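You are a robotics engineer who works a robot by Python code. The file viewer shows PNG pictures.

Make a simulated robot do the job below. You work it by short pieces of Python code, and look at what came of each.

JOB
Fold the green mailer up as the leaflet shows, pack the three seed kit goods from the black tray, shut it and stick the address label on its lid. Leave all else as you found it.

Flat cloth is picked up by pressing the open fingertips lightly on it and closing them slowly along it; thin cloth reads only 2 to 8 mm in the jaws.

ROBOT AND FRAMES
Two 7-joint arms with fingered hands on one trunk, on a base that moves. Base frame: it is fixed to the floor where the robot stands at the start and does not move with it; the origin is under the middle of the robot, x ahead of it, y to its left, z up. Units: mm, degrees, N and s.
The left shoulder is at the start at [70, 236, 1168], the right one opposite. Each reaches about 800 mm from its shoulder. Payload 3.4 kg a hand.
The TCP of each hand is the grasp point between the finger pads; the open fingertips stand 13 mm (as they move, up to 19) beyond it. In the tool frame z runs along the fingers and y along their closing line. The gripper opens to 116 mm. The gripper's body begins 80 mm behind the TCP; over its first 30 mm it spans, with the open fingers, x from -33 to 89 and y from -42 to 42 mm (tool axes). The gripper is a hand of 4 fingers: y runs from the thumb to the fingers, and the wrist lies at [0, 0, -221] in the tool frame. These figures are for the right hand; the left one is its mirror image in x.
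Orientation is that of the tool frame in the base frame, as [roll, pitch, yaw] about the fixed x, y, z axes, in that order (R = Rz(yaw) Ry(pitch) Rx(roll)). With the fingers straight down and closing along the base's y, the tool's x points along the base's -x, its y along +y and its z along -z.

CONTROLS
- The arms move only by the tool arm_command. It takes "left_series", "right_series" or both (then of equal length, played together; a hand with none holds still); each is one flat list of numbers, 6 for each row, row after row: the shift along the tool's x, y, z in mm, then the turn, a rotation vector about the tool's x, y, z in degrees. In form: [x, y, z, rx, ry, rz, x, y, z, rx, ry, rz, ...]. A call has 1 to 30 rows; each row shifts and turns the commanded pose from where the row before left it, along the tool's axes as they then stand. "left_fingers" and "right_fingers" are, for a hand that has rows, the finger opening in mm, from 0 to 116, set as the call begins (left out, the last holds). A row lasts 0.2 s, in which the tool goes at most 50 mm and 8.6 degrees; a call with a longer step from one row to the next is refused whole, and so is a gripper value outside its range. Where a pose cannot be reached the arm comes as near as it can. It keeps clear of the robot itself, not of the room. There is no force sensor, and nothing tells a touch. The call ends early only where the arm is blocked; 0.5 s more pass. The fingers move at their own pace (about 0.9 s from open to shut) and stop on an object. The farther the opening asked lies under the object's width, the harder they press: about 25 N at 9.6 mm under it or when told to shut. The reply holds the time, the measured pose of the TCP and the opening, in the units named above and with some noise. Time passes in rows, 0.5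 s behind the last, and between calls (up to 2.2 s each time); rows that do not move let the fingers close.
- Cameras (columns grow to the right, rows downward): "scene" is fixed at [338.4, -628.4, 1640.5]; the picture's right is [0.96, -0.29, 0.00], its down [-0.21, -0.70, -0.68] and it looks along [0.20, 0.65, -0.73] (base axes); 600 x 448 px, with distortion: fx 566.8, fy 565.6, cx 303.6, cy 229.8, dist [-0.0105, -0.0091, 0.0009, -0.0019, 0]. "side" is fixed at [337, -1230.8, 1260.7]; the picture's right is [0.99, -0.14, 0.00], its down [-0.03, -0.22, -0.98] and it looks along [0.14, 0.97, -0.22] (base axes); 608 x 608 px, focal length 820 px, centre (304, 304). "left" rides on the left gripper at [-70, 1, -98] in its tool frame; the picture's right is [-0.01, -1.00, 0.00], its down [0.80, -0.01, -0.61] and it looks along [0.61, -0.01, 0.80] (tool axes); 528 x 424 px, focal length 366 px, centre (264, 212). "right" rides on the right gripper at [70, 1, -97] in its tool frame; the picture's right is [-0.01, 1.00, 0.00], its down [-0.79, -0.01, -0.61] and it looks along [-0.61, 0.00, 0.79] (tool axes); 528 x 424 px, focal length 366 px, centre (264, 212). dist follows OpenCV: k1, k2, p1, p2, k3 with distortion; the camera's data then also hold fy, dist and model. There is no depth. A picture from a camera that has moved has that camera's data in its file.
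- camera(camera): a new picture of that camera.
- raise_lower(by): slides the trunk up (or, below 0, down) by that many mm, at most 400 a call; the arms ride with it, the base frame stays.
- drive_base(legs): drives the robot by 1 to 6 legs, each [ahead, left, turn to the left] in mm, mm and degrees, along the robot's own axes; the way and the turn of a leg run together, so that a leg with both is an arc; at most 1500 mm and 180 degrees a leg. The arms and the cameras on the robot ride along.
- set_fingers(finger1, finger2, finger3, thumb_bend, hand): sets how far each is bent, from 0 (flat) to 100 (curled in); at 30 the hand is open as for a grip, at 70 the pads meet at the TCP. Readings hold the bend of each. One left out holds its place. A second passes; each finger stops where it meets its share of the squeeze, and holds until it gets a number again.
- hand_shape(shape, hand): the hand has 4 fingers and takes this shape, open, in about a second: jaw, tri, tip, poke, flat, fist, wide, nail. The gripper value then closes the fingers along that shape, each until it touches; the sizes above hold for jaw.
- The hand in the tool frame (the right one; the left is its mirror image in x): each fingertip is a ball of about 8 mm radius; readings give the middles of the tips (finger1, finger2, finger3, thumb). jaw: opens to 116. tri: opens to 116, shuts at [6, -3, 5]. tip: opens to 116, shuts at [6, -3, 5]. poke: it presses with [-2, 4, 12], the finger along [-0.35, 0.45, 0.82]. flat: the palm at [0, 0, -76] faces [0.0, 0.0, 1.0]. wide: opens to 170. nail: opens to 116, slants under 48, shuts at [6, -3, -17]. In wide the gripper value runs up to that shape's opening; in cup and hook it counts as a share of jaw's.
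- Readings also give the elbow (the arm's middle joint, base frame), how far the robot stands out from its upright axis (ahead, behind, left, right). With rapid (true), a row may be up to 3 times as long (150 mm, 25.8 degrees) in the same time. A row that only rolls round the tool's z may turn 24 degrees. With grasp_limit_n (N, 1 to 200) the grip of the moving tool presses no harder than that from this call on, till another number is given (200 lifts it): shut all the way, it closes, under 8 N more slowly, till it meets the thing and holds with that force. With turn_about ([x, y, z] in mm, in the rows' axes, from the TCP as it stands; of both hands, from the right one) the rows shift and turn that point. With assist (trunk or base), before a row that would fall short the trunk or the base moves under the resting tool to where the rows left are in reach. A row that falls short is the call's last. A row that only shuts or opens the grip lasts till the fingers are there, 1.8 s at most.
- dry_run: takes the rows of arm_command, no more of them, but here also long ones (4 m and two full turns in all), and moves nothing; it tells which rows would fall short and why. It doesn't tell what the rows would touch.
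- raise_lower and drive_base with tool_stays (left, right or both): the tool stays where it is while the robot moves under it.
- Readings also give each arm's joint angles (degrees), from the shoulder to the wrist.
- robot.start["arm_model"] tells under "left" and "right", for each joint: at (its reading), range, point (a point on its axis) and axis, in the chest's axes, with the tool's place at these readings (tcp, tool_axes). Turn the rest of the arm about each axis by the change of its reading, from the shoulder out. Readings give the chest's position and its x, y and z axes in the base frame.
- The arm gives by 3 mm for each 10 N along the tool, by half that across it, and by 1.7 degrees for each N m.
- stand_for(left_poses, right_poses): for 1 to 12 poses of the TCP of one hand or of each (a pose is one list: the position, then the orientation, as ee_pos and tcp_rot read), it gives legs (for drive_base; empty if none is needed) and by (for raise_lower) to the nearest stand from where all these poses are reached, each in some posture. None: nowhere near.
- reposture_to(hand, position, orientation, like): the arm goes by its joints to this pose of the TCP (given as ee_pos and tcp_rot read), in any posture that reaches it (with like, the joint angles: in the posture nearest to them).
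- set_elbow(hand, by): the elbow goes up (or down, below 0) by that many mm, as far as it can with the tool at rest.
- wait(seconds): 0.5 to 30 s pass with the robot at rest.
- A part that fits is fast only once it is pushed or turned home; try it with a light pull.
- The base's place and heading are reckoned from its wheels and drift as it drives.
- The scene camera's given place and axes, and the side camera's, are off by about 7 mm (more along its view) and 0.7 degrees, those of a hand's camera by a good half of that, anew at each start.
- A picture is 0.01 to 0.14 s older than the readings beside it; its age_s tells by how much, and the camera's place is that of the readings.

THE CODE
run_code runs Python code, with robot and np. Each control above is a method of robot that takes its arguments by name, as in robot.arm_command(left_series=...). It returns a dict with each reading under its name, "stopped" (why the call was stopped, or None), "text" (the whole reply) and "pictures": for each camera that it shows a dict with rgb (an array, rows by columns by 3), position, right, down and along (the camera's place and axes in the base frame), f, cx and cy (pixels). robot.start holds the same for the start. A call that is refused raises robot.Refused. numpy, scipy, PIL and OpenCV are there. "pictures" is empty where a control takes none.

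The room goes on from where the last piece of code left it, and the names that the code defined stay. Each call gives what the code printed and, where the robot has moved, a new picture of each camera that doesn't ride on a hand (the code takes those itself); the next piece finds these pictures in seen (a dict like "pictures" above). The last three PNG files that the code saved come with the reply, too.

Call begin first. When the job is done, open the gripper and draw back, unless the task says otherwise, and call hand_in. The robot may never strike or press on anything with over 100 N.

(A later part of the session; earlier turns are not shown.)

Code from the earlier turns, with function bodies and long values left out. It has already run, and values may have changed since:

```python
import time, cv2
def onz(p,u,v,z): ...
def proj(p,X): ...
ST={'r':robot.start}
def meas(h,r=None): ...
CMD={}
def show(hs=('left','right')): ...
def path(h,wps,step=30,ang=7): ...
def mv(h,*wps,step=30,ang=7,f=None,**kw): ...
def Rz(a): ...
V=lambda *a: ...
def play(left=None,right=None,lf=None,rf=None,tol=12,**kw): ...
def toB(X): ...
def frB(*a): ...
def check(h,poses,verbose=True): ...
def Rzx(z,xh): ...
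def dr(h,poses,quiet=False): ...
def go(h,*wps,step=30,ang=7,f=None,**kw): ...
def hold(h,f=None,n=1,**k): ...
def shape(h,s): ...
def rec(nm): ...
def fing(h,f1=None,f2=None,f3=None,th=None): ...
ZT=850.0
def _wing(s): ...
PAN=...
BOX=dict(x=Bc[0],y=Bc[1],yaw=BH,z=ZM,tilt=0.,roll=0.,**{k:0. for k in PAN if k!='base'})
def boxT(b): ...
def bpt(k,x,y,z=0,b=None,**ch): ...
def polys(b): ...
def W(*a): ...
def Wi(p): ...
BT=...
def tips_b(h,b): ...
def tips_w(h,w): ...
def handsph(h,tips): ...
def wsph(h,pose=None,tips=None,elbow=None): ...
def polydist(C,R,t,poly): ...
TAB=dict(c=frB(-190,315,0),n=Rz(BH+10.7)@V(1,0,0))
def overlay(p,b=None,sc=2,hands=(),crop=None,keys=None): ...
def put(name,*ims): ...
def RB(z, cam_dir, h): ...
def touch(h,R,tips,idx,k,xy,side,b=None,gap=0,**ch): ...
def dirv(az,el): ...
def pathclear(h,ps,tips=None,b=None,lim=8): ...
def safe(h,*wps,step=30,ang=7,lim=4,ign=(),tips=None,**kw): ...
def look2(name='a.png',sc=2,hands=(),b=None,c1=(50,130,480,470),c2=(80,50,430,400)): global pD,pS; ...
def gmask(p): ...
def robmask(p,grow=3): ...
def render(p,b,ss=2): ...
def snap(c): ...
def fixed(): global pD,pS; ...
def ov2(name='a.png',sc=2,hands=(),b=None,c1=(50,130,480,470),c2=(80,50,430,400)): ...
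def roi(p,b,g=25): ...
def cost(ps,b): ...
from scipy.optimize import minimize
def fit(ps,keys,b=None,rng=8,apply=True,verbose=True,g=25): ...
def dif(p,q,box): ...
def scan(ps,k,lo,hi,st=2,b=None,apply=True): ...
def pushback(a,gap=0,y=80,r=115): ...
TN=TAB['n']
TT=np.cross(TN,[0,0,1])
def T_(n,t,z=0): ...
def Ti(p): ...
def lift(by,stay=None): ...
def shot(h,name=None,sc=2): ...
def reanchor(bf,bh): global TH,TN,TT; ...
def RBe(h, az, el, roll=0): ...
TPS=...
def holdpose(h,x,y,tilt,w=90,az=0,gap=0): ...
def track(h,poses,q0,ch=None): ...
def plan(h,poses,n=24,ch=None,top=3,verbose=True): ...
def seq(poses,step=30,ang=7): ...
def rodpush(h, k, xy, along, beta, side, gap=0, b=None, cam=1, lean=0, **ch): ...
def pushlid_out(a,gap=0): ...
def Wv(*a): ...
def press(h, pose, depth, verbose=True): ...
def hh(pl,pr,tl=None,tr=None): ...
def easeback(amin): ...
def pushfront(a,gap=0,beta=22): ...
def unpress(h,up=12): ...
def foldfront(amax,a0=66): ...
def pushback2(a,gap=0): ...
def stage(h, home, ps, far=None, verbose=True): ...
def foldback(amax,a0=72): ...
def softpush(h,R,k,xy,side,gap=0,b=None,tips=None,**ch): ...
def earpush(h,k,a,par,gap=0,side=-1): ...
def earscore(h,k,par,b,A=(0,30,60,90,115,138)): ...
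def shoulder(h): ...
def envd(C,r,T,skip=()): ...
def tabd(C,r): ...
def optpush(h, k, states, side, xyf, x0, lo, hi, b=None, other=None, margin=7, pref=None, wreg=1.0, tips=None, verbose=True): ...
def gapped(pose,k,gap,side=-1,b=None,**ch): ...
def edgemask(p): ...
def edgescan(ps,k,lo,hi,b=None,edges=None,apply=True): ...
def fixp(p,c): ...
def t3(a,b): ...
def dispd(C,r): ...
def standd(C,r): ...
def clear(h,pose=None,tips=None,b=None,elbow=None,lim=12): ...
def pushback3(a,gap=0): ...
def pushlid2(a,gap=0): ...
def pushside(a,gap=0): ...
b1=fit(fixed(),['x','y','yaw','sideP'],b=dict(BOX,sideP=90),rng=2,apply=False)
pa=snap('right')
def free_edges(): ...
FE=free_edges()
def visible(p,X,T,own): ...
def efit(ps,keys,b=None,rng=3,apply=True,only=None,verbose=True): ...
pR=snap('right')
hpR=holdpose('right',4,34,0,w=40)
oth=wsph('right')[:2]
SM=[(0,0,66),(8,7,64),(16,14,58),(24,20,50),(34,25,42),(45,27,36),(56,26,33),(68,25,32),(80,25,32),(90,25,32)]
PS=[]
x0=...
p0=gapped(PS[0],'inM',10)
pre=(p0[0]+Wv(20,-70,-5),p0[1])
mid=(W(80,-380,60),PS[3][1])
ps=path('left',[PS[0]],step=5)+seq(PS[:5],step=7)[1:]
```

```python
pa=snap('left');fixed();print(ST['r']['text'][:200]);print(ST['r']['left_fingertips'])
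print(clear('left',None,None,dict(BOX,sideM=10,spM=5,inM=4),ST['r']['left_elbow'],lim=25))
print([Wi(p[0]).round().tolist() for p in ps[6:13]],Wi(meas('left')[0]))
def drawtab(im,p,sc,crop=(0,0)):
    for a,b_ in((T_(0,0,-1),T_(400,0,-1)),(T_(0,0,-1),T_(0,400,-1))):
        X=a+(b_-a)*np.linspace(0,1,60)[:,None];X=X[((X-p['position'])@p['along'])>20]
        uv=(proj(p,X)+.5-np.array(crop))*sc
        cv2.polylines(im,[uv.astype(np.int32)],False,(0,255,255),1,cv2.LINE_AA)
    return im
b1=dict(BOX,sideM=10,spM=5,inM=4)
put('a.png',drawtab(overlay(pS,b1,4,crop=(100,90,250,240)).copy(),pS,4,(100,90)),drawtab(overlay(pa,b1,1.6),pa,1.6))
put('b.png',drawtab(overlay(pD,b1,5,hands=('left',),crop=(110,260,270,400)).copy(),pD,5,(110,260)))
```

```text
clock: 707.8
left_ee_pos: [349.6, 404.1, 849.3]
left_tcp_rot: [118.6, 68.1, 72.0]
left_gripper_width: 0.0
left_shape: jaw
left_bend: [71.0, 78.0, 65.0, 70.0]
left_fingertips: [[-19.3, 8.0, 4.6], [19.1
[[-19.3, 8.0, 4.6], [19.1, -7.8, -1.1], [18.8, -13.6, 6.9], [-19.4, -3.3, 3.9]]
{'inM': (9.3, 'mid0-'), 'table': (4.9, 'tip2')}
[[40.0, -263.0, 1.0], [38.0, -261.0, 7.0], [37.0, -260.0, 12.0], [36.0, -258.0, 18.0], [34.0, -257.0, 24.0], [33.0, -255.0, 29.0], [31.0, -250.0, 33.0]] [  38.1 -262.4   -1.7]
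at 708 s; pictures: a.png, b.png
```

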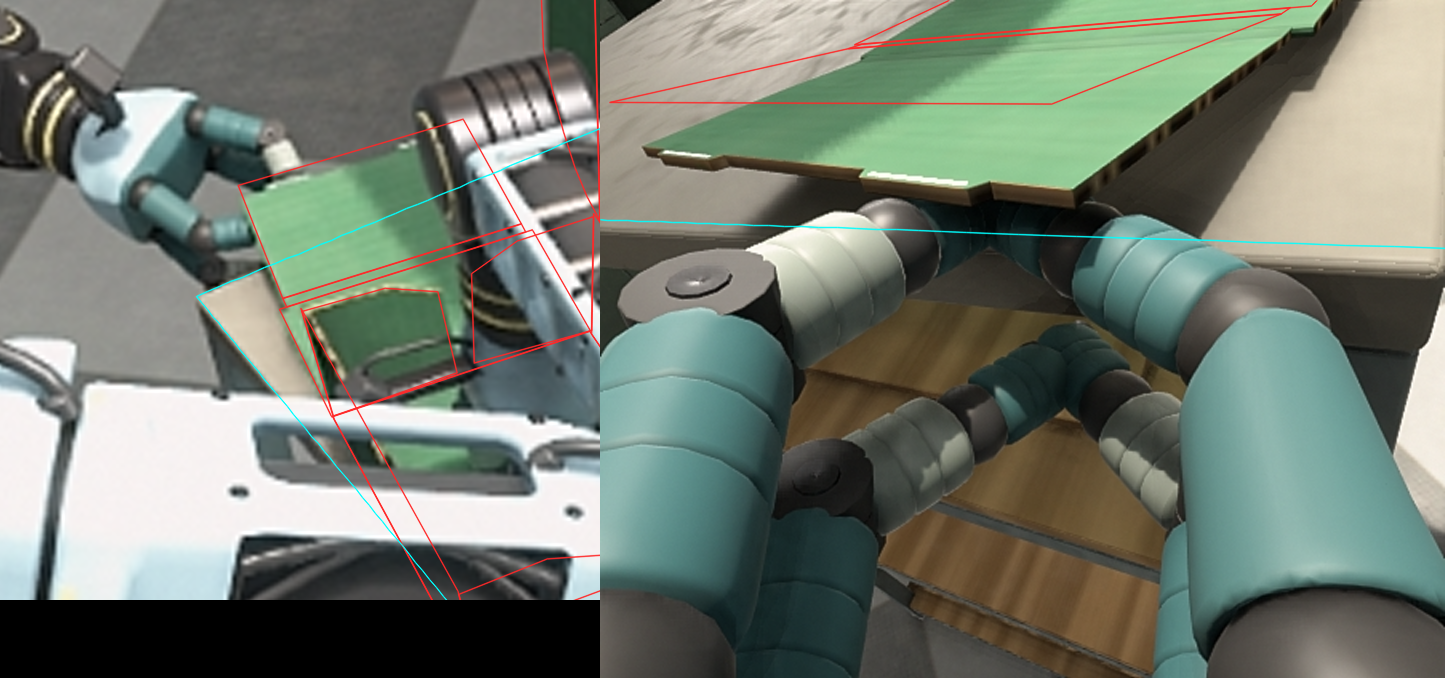

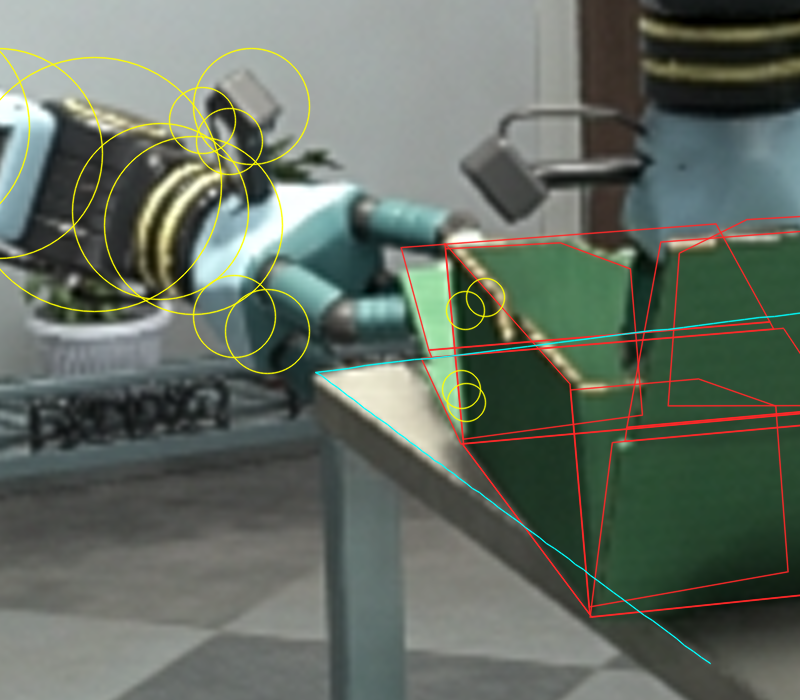

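```python
for uv in [(500,161),(470,158.5),(15,143)]: print(Ti(onz(pa,*uv,849)))
mv('left',CMD['left'][0]+Wv(0,-6,-3));hold('left',0,3);print(ST['r']['left_fingertips'])
TL=-7.
def tabd(C,r):
    n=(C-TAB['c'])@TN+2;tt=(C-TAB['c'])@TT-TL
    return np.sqrt(np.minimum(n,0)**2+np.minimum(tt,0)**2+np.maximum(C[:,2]-ZT,0)**2+np.maximum(ZT-32-C[:,2],0)**2)-r
_clear1=clear
def clear(h,pose=None,tips=None,b=None,elbow=None,lim=12):
    out=_clear1(h,pose,tips,b,elbow,lim);out.pop('table',None);C,r,N=wsph(h,pose,tips,elbow);d=tabd(C,r);i=d.argmin()
    if d[i]<lim: out['table']=(round(float(d[i]),1),N[i])
    return out
SM=[(5,4,71),(9,8,71),(13,11,70),(17,14,68),(21,18,62),(26,21,54),(34,25,44),(45,27,36),(56,26,33),(68,25,32),(80,25,32),(90,25,32)]
PS=[];x0=V(122,-5,10,40,70)
for a,ph,d2 in SM:
    st=dict(sideM=a,spM=ph*.55,inM=ph*.45)
    P_,inf=optpush('left','inM',[st]*2,-1,lambda x_,d:(x_,-192-d),np.r_[x0[:4],d2],[80,-40,-60,0 if a>20 else 35,d2-1],[160,45,60,54,d2+1],other=oth,pref=[118,-10,0,max(10,50-a*.7),d2],margin=11,verbose=False)
    x0=np.array(inf[-1][1]);PS.append(P_[-1]);print(inf[-1],Wi(P_[-1][0]))
ps=path('left',[PS[0]],step=5,ang=3)+seq(PS,step=5,ang=3)[1:]
print(Wi(CMD['left'][0]),np.round([tabd(*wsph('left',p,TPS['left'])[:2]).min() for p in ps[:24]]))
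```

```text
[ 5.8 -1.4 -2. ]
[12.3 -1.  -2. ]
[229.1  -3.3  -2. ]
[[-19.3, 8.0, 4.6], [18.8, -6.9, -1.3], [19.4, -12.6, 7.6], [-19.4, -3.3, 3.9]]
([5, 2.2, 1.8], [97.0, -6.0, 2.0, 49.0, 72.0], ((10.4, 'table'), 0.2)) [  49.7 -270.1   -8.6]
([9, 4.4, 3.6], [109.0, -11.0, 6.0, 46.0, 72.0], ((11.1, 'table'), 0.3)) [  46.5 -269.7    8.2]
([13, 6.050000000000001, 4.95], [115.0, -16.0, 9.0, 43.0, 71.0], ((11.0, 'table'), 0.3)) [  44.3 -267.7   23.3]
([17, 7.700000000000001, 6.3], [117.0, -15.0, 4.0, 40.0, 68.0], ((11.0, 'table'), 0.3)) [  41.4 -260.5   35. ]
([21, 9.9, 8.1], [118.0, -12.0, 1.0, 37.0, 62.0], ((18.2, 'table'), 0.7)) [  38.3 -248.4   44.7]
([26, 11.55, 9.450000000000001], [118.0, -10.0, 0.0, 34.0, 54.0], ((26.3, 'table'), 1.1)) [  34.8 -234.7   52.7]
([34, 13.750000000000002, 11.25], [118.0, -10.0, -0.0, 29.0, 44.0], ((27.3, 'spM'), 1.5)) [  30.  -215.7   62.8]
([45, 14.850000000000001, 12.15], [118.0, -10.0, 0.0, 22.0, 36.0], ((17.2, 'spM'), 1.9)) [  22.9 -194.8   74.1]
([56, 14.3, 11.700000000000001], [118.0, -10.0, 0.0, 15.0, 33.0], ((11.2, 'spM'), 2.2)) [  15.2 -176.3   85.8]
([68, 13.750000000000002, 11.25], [119.0, -3.0, -4.0, 12.0, 33.0], ((11.0, 'spM'), 2.3)) [  10.3 -151.9  115.6]
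([80, 13.750000000000002, 11.25], [118.0, -7.0, -1.0, 11.0, 32.0], ((18.0, 'spM'), 2.4)) [   9.  -127.1  129.2]
([90, 13.750000000000002, 11.25], [118.0, -9.0, -1.0, 10.0, 32.0], ((22.4, 'spM'), 2.5)) [   8.3 -105.1  134.9]
[  38.1 -268.4   -4.7] [ 5.  6.  6.  7.  7.  8.  8.  9.  9. 10. 10. 11. 11. 11. 11. 11. 11. 11. 11. 11. 10. 10. 11. 12.]
at 711 s; pictures: scene, side
```

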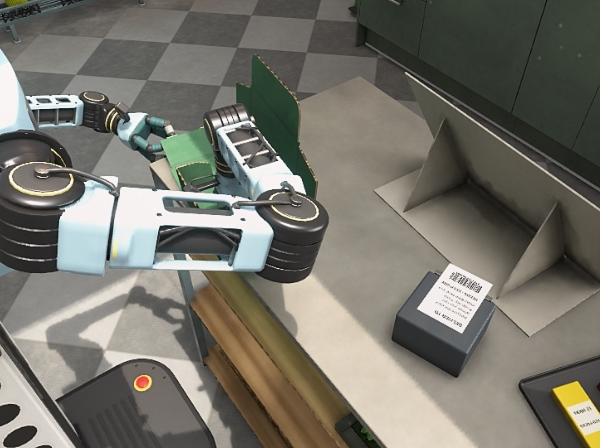

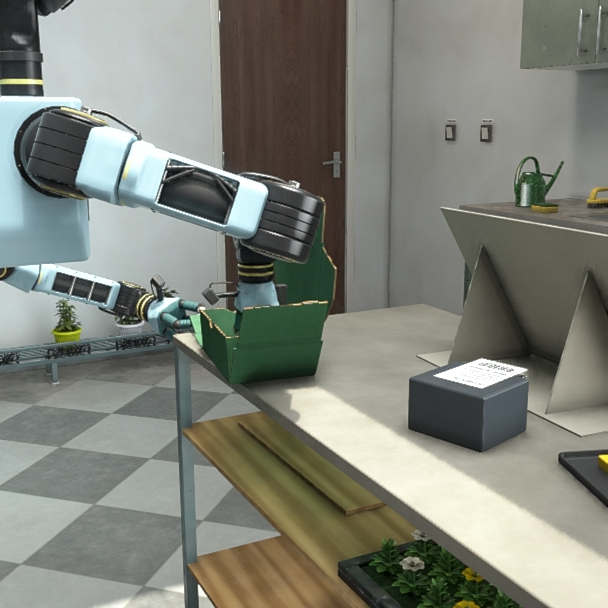

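```python
hold('left',18,2);hold('left',0,3);print(ST['r']['left_fingertips'])
ps=path('left',[PS[0]],step=5,ang=3)+seq(PS[:4],step=5,ang=3)[1:];assert dr('left',ps);play(left=ps)
pa=snap('left');print(ST['r']['left_fingertips']);show(['left'])
b1=fit(fixed()+[pa],['sideM','spM','inM'],b=dict(BOX,sideM=17,spM=7,inM=6),rng=4,apply=False)
put('a.png',overlay(pS,b1,2.5,crop=(100,60,300,260)),overlay(pa,b1,1.4))
```

```text
[[-18.8, 6.5, 3.9], [18.4, 5.1, 3.9], [18.6, -4.0, 4.6], [-18.7, -3.1, 3.2]]
[[-19.1, 7.6, 5.8], [18.4, 5.1, 3.9], [18.6, -4.0, 4.6], [-18.7, -3.1, 3.2]]
left pos [344.5 401.4 886.8] rot [166.6  75.9 111.4] err [-2.1 -0.3  0.8] ang 1.2 w 0.0 J [-16.  50.  -3.  93. 131. -65. -15.] elb [ -54.  492. 1044.]
{'sideM': 20.3, 'spM': -3.7, 'inM': 12.7} 2751
at 719 s; pictures: scene, side, a.png
```

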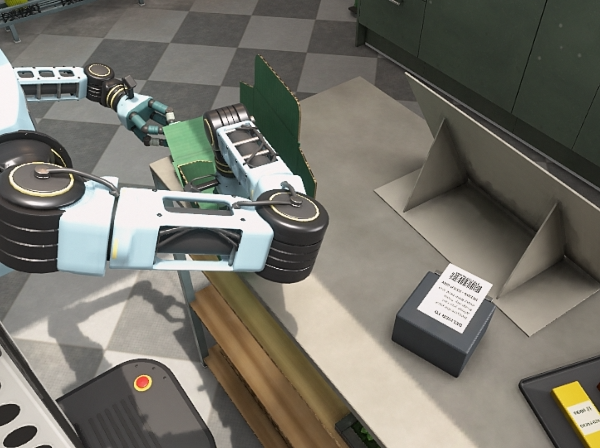

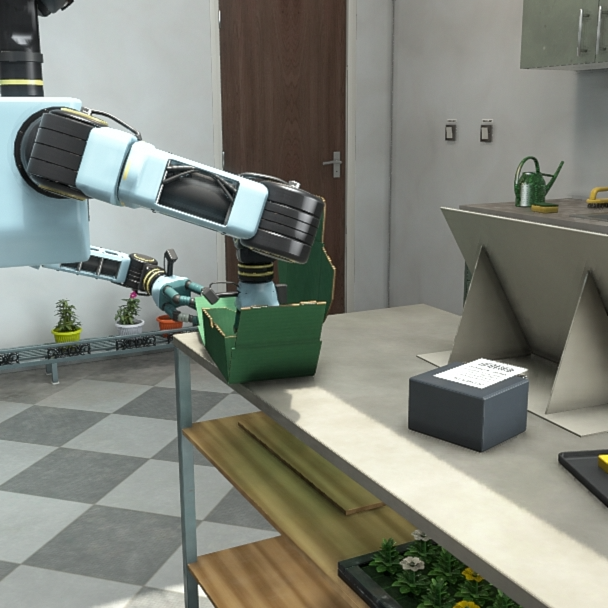

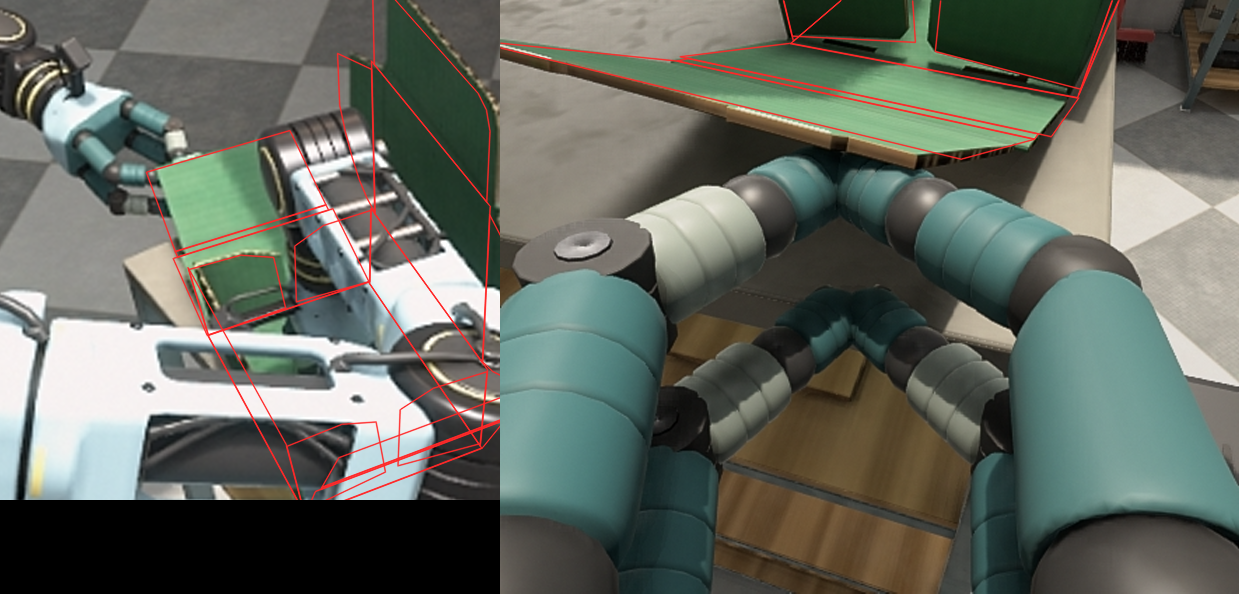

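```python
import inspect
for k,v in PAN.items(): print(k,v[0],v[1],v[2],np.round(v[3],1).tolist())
for i,p in enumerate(PS): print(i,Wi(p[0]).round(),(Rz(BOX['yaw']).T@p[1][:,2]).round(2),(Rz(BOX['yaw']).T@p[1][:,1]).round(2))
print(BT)
show(['left','right'])
print(ST['r']['text'])
```

```text
base None None None [[71.5, 107.7], [71.5, -107.7], [-71.5, -107.7], [-71.5, 107.7]]
front base (71.5, 0) (1, 0) [[71.5, 105.0], [148.0, 105.0], [148.0, -105.0], [71.5, -105.0]]
back base (-71.5, 0) (-1, 0) [[-71.5, 105.0], [-150.0, 105.0], [-150.0, -105.0], [-71.5, -105.0]]
lid back (-150, 0) (-1, 0) [[-150, 97], [-290, 97], [-290, -97], [-150, -97]]
tuck lid (-290, 0) (-1, 0) [[-290, 92], [-345, 92], [-357, 86], [-362, 74], [-362, -74], [-357, -86], [-345, -92], [-290, -92]]
feP front (0, 105) (0, 1) [[74, 105], [146, 105], [143, 147], [130, 172], [74, 172]]
beP back (0, 105) (0, 1) [[-74, 105], [-148, 105], [-145, 147], [-132, 172], [-74, 172]]
sideP base (0, 107.7) (0, 1) [[72.0, 107.7], [72.0, 186.0], [-72.0, 186.0], [-72.0, 107.7]]
spP sideP (0, 186) (0, 1) [[68, 186], [68, 192], [-68, 192], [-68, 186]]
inP spP (0, 192) (0, 1) [[68, 192], [65, 268], [-65, 268], [-68, 192]]
wingP lid (0, 97) (0, 1) [[-151, 97], [-155, 113], [-163, 128], [-176, 142], [-193, 155], [-212, 165], [-259, 165], [-283, 97]]
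feM front (0, -105) (0, -1) [[74, -105], [146, -105], [143, -147], [130, -172], [74, -172]]
beM back (0, -105) (0, -1) [[-74, -105], [-148, -105], [-145, -147], [-132, -172], [-74, -172]]
sideM base (0, -107.7) (0, -1) [[72.0, -107.7], [72.0, -186.0], [-72.0, -186.0], [-72.0, -107.7]]
spM sideM (0, -186) (0, -1) [[68, -186], [68, -192], [-68, -192], [-68, -186]]
inM spM (0, -192) (0, -1) [[68, -192], [65, -268], [-65, -268], [-68, -192]]
wingM lid (0, -97) (0, -1) [[-151, -97], [-155, -113], [-163, -128], [-176, -142], [-193, -155], [-212, -165], [-259, -165], [-283, -97]]
0 [  50. -270.   -9.] [-0.1  1.  -0.1] [-1.  -0.1  0. ]
1 [  47. -270.    8.] [-0.3  0.9 -0.2] [-0.9 -0.3  0.1]
2 [  44. -268.   23.] [-0.4  0.9 -0.3] [-0.9 -0.4  0.2]
3 [  41. -260.   35.] [-0.4  0.9 -0.2] [-0.9 -0.4  0.1]
4 [  38. -248.   45.] [-0.5  0.9 -0.2] [-0.9 -0.5  0. ]
5 [  35. -235.   53.] [-0.5  0.9 -0.2] [-0.9 -0.5  0. ]
6 [  30. -216.   63.] [-0.5  0.9 -0.2] [-0.9 -0.5 -0. ]
7 [  23. -195.   74.] [-0.5  0.9 -0.2] [-0.9 -0.5  0. ]
8 [  15. -176.   86.] [-0.5  0.9 -0.2] [-0.9 -0.5  0. ]
9 [  10. -152.  116.] [-0.5  0.9 -0.1] [-0.9 -0.5 -0.1]
10 [   9. -127.  129.] [-0.5  0.9 -0.1] [-0.9 -0.5 -0. ]
11 [   8. -105.  135.] [-0.5  0.9 -0.1] [-0.9 -0.5 -0. ]
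[[  0.   92.  -11. ]
 [ 15.   80.   -2. ]
 [ 30.   66.    5. ]
 [ 40.   52.    5.3]
 [ 49.   38.    5. ]
 [ 60.   23.    5. ]
 [ 70.    8.    5. ]
 [ 80.   -8.5  -7. ]
 [ 90.  -18.  -24. ]
 [100.  -21.5 -41. ]]
left pos [344.5 401.4 886.8] rot [166.6  75.9 111.4] err [-2.1 -0.3  0.8] ang 1.2 w 0.0 J [-16.  50.  -3.  93. 131. -65. -15.] elb [ -54.  492. 1044.]
right pos [427.  119.6 868.1] rot [-179.9   -0.1 -171.1] err [-1.2  3.3 11.4] ang 0.2 w 39.4 J [ 70.  29. -92. 106.  70. -83.  -3.] elb [ 428. -184. 1136.]
clock: 719.2
left_ee_pos: [344.5, 401.4, 886.8]
left_tcp_rot: [166.6, 75.9, 111.4]
left_gripper_width: 0.0
left_shape: jaw
left_bend: [71.0, 71.0, 71.0, 70.0]
left_fingertips: [[-19.1, 7.6, 5.8], [18.4, 5.1, 3.9], [18.6, -4.0, 4.6], [-18.7, -3.1, 3.2]]
left_joint angles: [-16.1, 50.4, -3.3, 93.3, 131.2, -64.9, -15.4]
left_elbow: [-53.9, 491.8, 1044.3]
right_ee_pos: [427.0, 119.6, 868.1]
right_tcp_rot: [-179.9, -0.1, -171.1]
right_gripper_width: 39.4
right_shape: jaw
right_bend: [56.0, 56.0, 56.0, 56.0]
right_fingertips: [[19.0, 28.4, 5.3], [-18.9, 28.7, 5.5], [-19.7, -28.3, 5.1], [18.9, -28.5, 5.3]]
right_joint angles: [70.0, 29.0, -92.4, 105.7, 69.8, -83.4, -3.1]
right_elbow: [428.4, -184.4, 1135.8]
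left joints allow a turn about the tool's z of: [160.0, -200.0]
trunk travel left (down, up): [-729.0, 211.0]
robot x, y, heading: [30.8, 49.7, 17.5]
stands out: [440.0, 263.0, 520.0, 399.0]
chest position: [36.0, 53.1, 1221.8]
chest axes: [[0.9535, 0.3015, -0.002], [-0.3015, 0.9535, -0.0011], [0.0016, 0.0017, 1.0]]
at 719 s; pictures: none, as the robot has not moved
```

```python
ps=seq(PS[3:9],step=6,ang=4)[1:]; assert dr('left',ps); play(left=ps)
show(['left','right'])
BOX['sideM']=60
fixed(); fit([pD,pS],['x','y','yaw','sideM','inM','sideP']); ov2(hands=('left','right'))
```

```text
left pos [383.8 323.6 940.3] rot [-176.9   80.5  129.8] err [-1.5  1.1  3.5] ang 1.1 w 0.0 J [-13.  49.  -9. 108. 128. -51.  -2.] elb [ -45.  487. 1037.]
right pos [427.  119.4 868. ] rot [-179.8   -0.1 -171.1] err [-1.2  3.1 11.3] ang 0.3 w 39.4 J [ 70.  29. -92. 106.  70. -83.  -3.] elb [ 429. -180. 1135.]
{'x': 434.5, 'y': 140.6, 'yaw': -174.8, 'sideM': 73.6, 'inM': 8.2, 'sideP': 59.0} 645
at 723 s; pictures: scene, side, a.png
```

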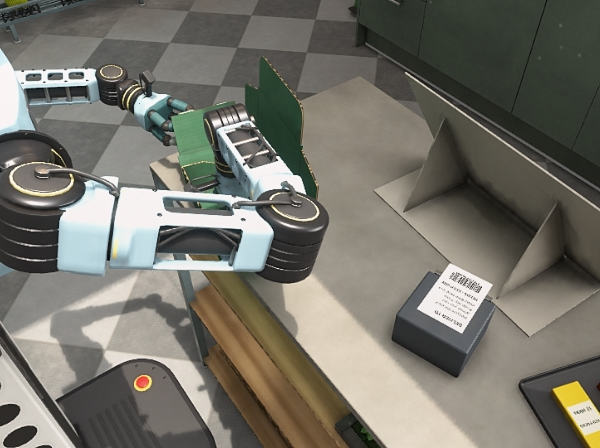

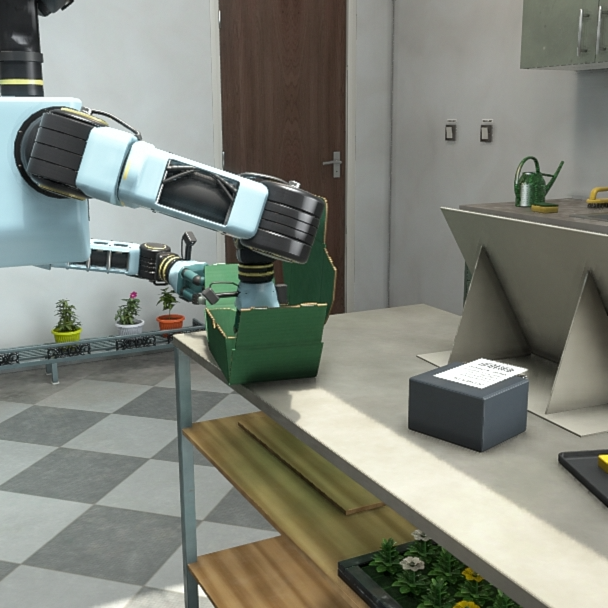

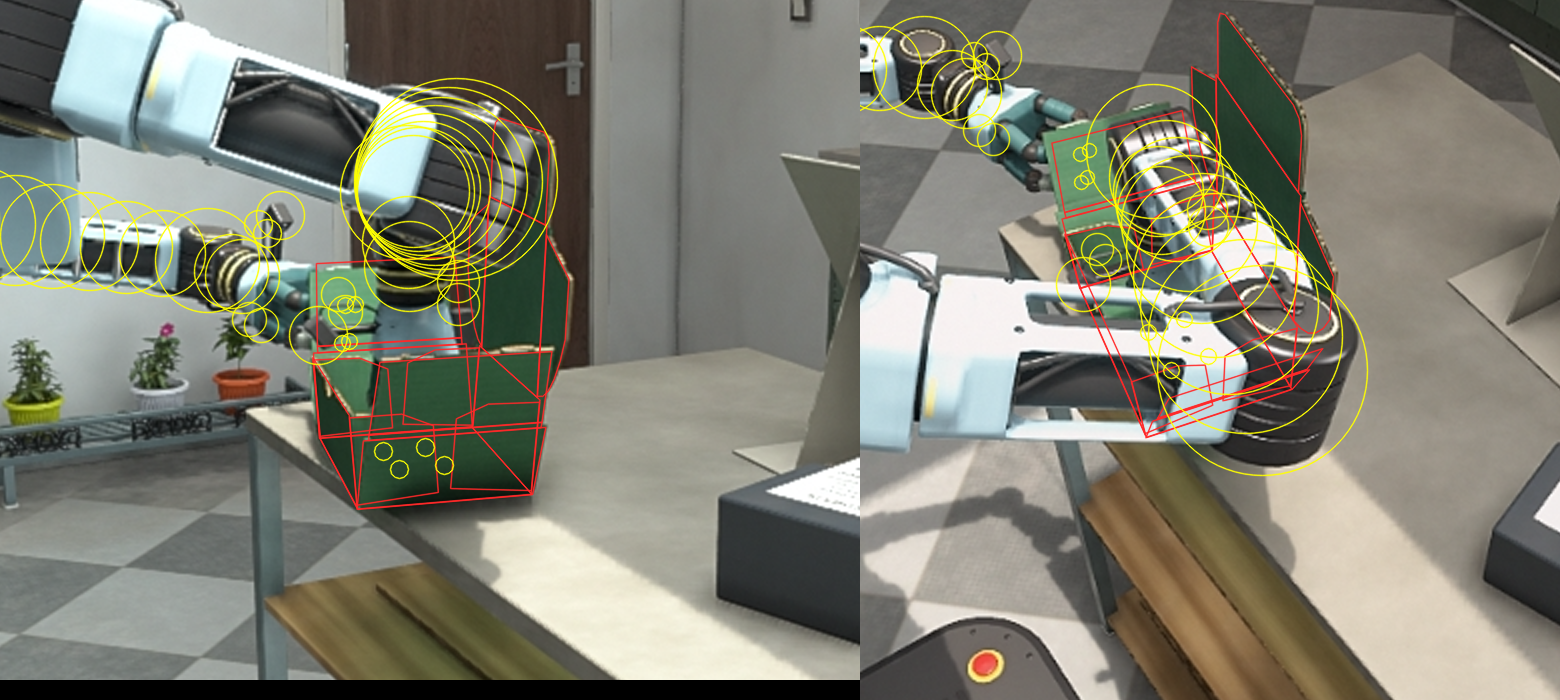

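```python
pL=snap('left');pR=snap('right')
b0=dict(BOX,x=427,y=150.5,yaw=-171.3,sideM=60,inM=0)
put('a.png',overlay(pL,None,1.5),overlay(pR,None,1.5))
put('b.png',overlay(pL,b0,1.5),overlay(pR,b0,1.5))
put('c.png',overlay(pL,False,1.5),overlay(pR,False,1.5))
```

```text
at 723 s; pictures: a.png, b.png, c.png
```

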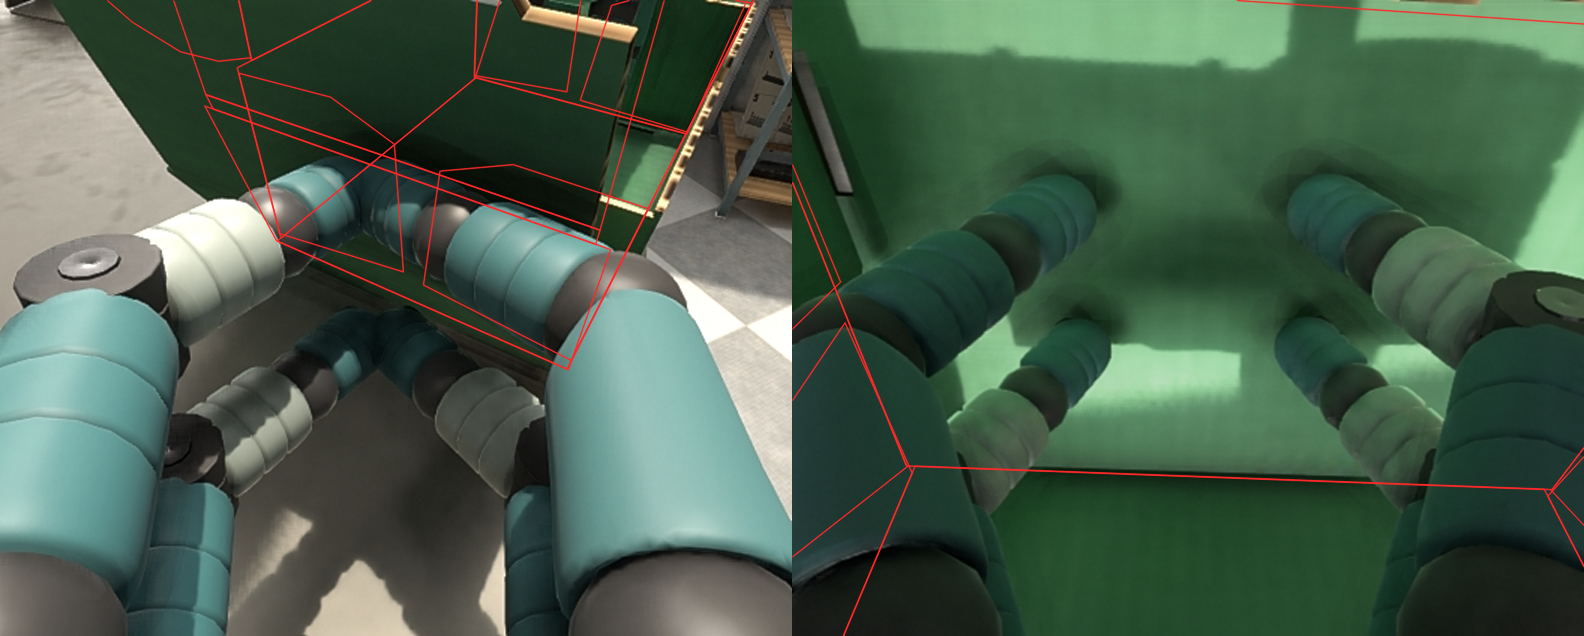

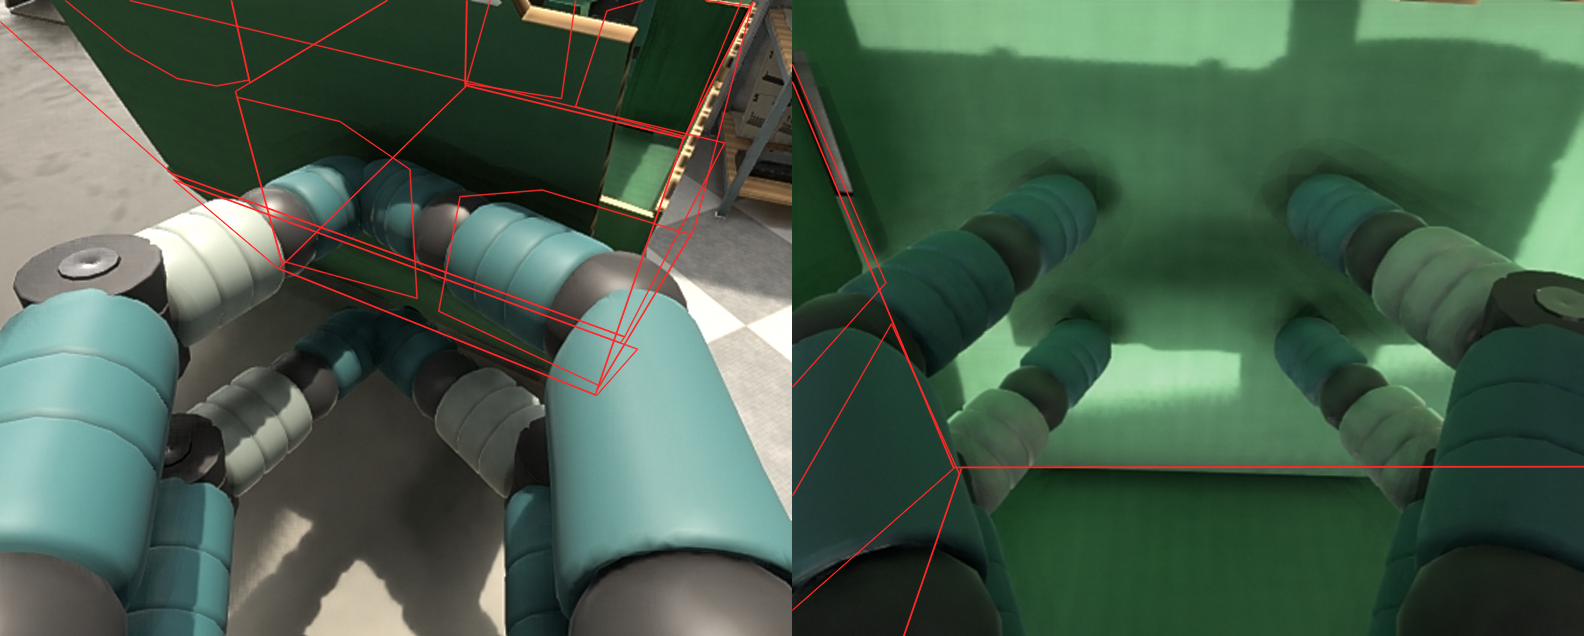

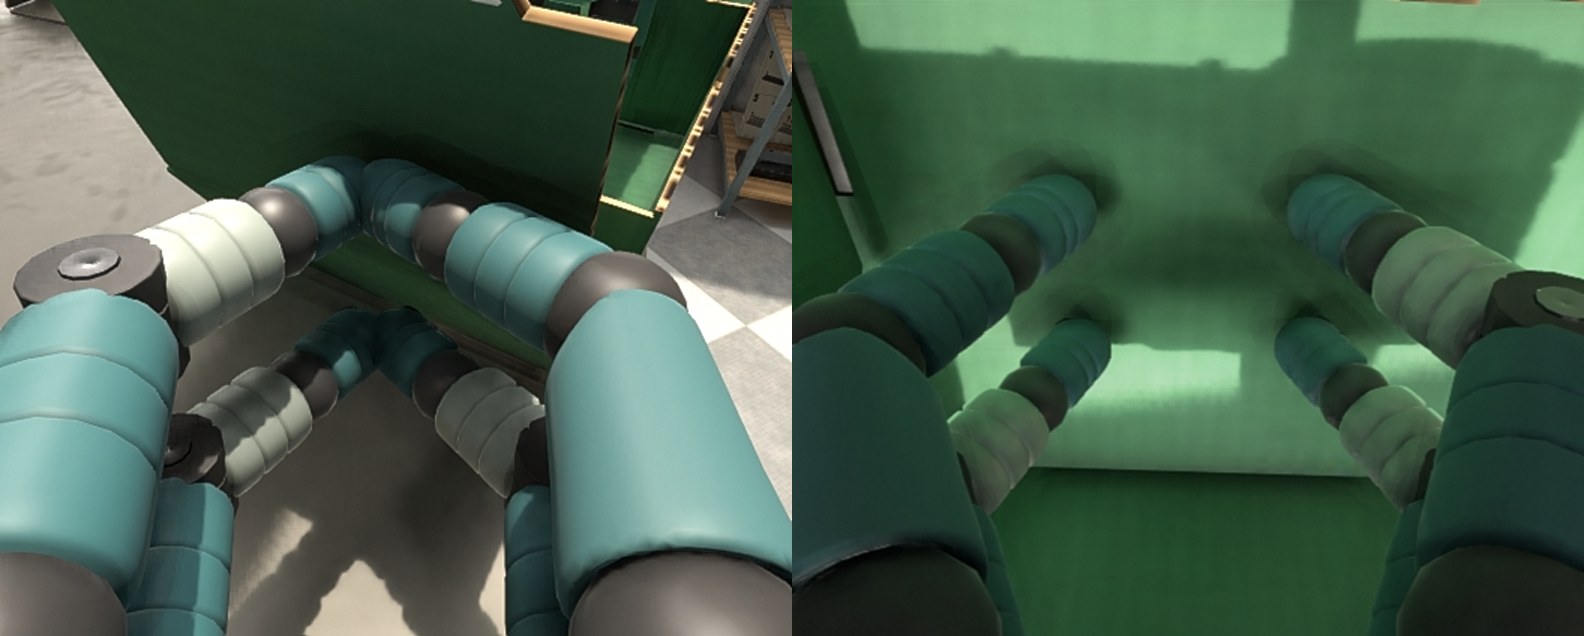

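```python
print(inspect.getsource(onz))
def Wb(p,b): return Rz(b['yaw']).T@(np.array(p)-V(b['x'],b['y'],b['z']))
for uv in [(1030,466),(1370,477),(800,56),(812,60),(838,194),(852,192)]:
    u=((uv[0]-792)/1.5,uv[1]/1.5)
    X=onz(pR,u,852)
    print(uv,Wb(X,b0).round(1),Wb(X,BOX).round(1))
im=cv2.resize(pR['rgb'][:220,:200],None,fx=4,fy=4,interpolation=cv2.INTER_CUBIC);put('a.png',im)
```

```text
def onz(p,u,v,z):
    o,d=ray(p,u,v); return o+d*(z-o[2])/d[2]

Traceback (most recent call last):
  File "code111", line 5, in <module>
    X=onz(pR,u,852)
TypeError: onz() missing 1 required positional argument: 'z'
at 723 s; pictures: none, as the robot has not moved
```

```python
for uv in [(1030,466),(1370,477),(800,56),(812,60),(838,194),(852,192)]:
    u=((uv[0]-792)/1.5,uv[1]/1.5)
    X=onz(pR,*u,852)
    print(uv,Wb(X,b0).round(1),Wb(X,BOX).round(1))
im=cv2.resize(pR['rgb'][:220,:200],None,fx=4,fy=4,interpolation=cv2.INTER_CUBIC);put('a.png',im)
```

```text
(1030, 466) [-69.9  82.    1. ] [-68.2  67.    1. ]
(1370, 477) [-75.8 -28.9   1. ] [-67.4 -44.    1. ]
(800, 56) [ 52.3 103.5   1. ] [52.4 95.9  1. ]
(812, 60) [ 51.6 101.5   1. ] [51.8 93.9  1. ]
(838, 194) [ 24.5 107.2   1. ] [24.5 98.   1. ]
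(852, 192) [ 24.9 104.    1. ] [25.1 94.8  1. ]
at 723 s; pictures: a.png
```

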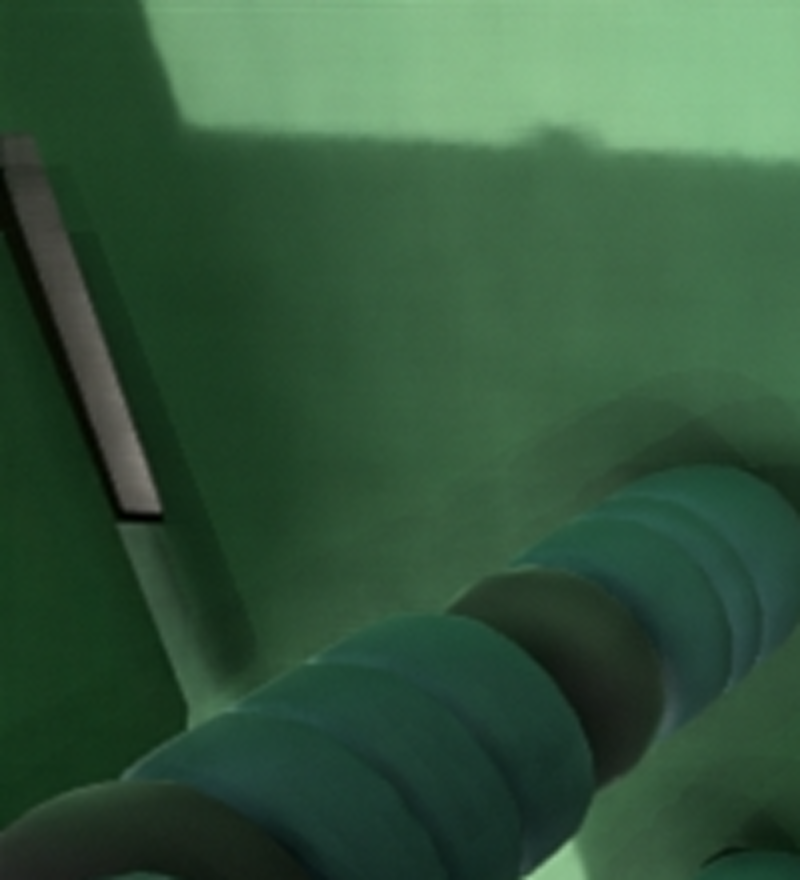

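```python
c=W(2.5,-5.5,0);BOX.update(x=float(c[0]),y=float(c[1]),yaw=-174.5,inM=0,sideM=64)
print({k:round(float(v),1) for k,v in BOX.items()}, 'holder',Wi(meas('right')[0]).round(1),'left',Wi(meas('left')[0]).round(1))
# carry the old poses along with the box
def carry(p,ba,bb):
    Ra=Rz(ba['yaw']);Rb=Rz(bb['yaw']);D=Rb@Ra.T
    return (D@(p[0]-V(ba['x'],ba['y'],ba['z']))+V(bb['x'],bb['y'],bb['z']),D@p[1])
PS2=[carry(p,b0,BOX) for p in PS]
mv('right',(CMD['right'][0]-V(0,0,3),None),step=3,tol=22)
ps=seq([CMD['left']]+PS2[9:],step=6,ang=4)[1:]; assert dr('left',ps); play(left=ps)
show(['left','right'])
BOX['sideM']=90
fixed(); fit([pD,pS],['sideM','inM'],apply=False); ov2(hands=('left',))
pL=snap('left');pR=snap('right');put('b.png',overlay(pL,None,1.5),overlay(pR,None,1.5))
```

```text
{'x': 431.5, 'y': 145.9, 'yaw': -174.5, 'z': 851.0, 'tilt': 0.0, 'roll': 0.0, 'front': 86.8, 'back': 84.5, 'lid': 2.1, 'tuck': 0.0, 'feP': 93.2, 'beP': 92.5, 'sideP': 59.0, 'spP': 0.0, 'inP': 0.0, 'wingP': 0.0, 'feM': 92.1, 'beM': 92.0, 'sideM': 64.0, 'spM': 0.0, 'inM': 0.0, 'wingM': 0.0} holder [ 7.  25.9 17. ] left [  30.5 -181.5   89.3]
left pos [410.1 250.5 990.3] rot [-172.7   81.9  130.8] err [-3.1  0.9  4.4] ang 1.0 w 0.0 J [ -1.  49. -21. 116. 120. -42.  13.] elb [ -10.  495. 1032.]
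right pos [426.9 120.5 865.6] rot [-180.    -0.1 -171.2] err [-1.3  4.2 11.9] ang 0.1 w 39.6 J [ 70.  29. -92. 106.  70. -83.  -3.] elb [ 431. -181. 1133.]
{'sideM': 99.1, 'inM': 6.5} 1220
at 728 s; pictures: scene, side, a.png, b.png
```

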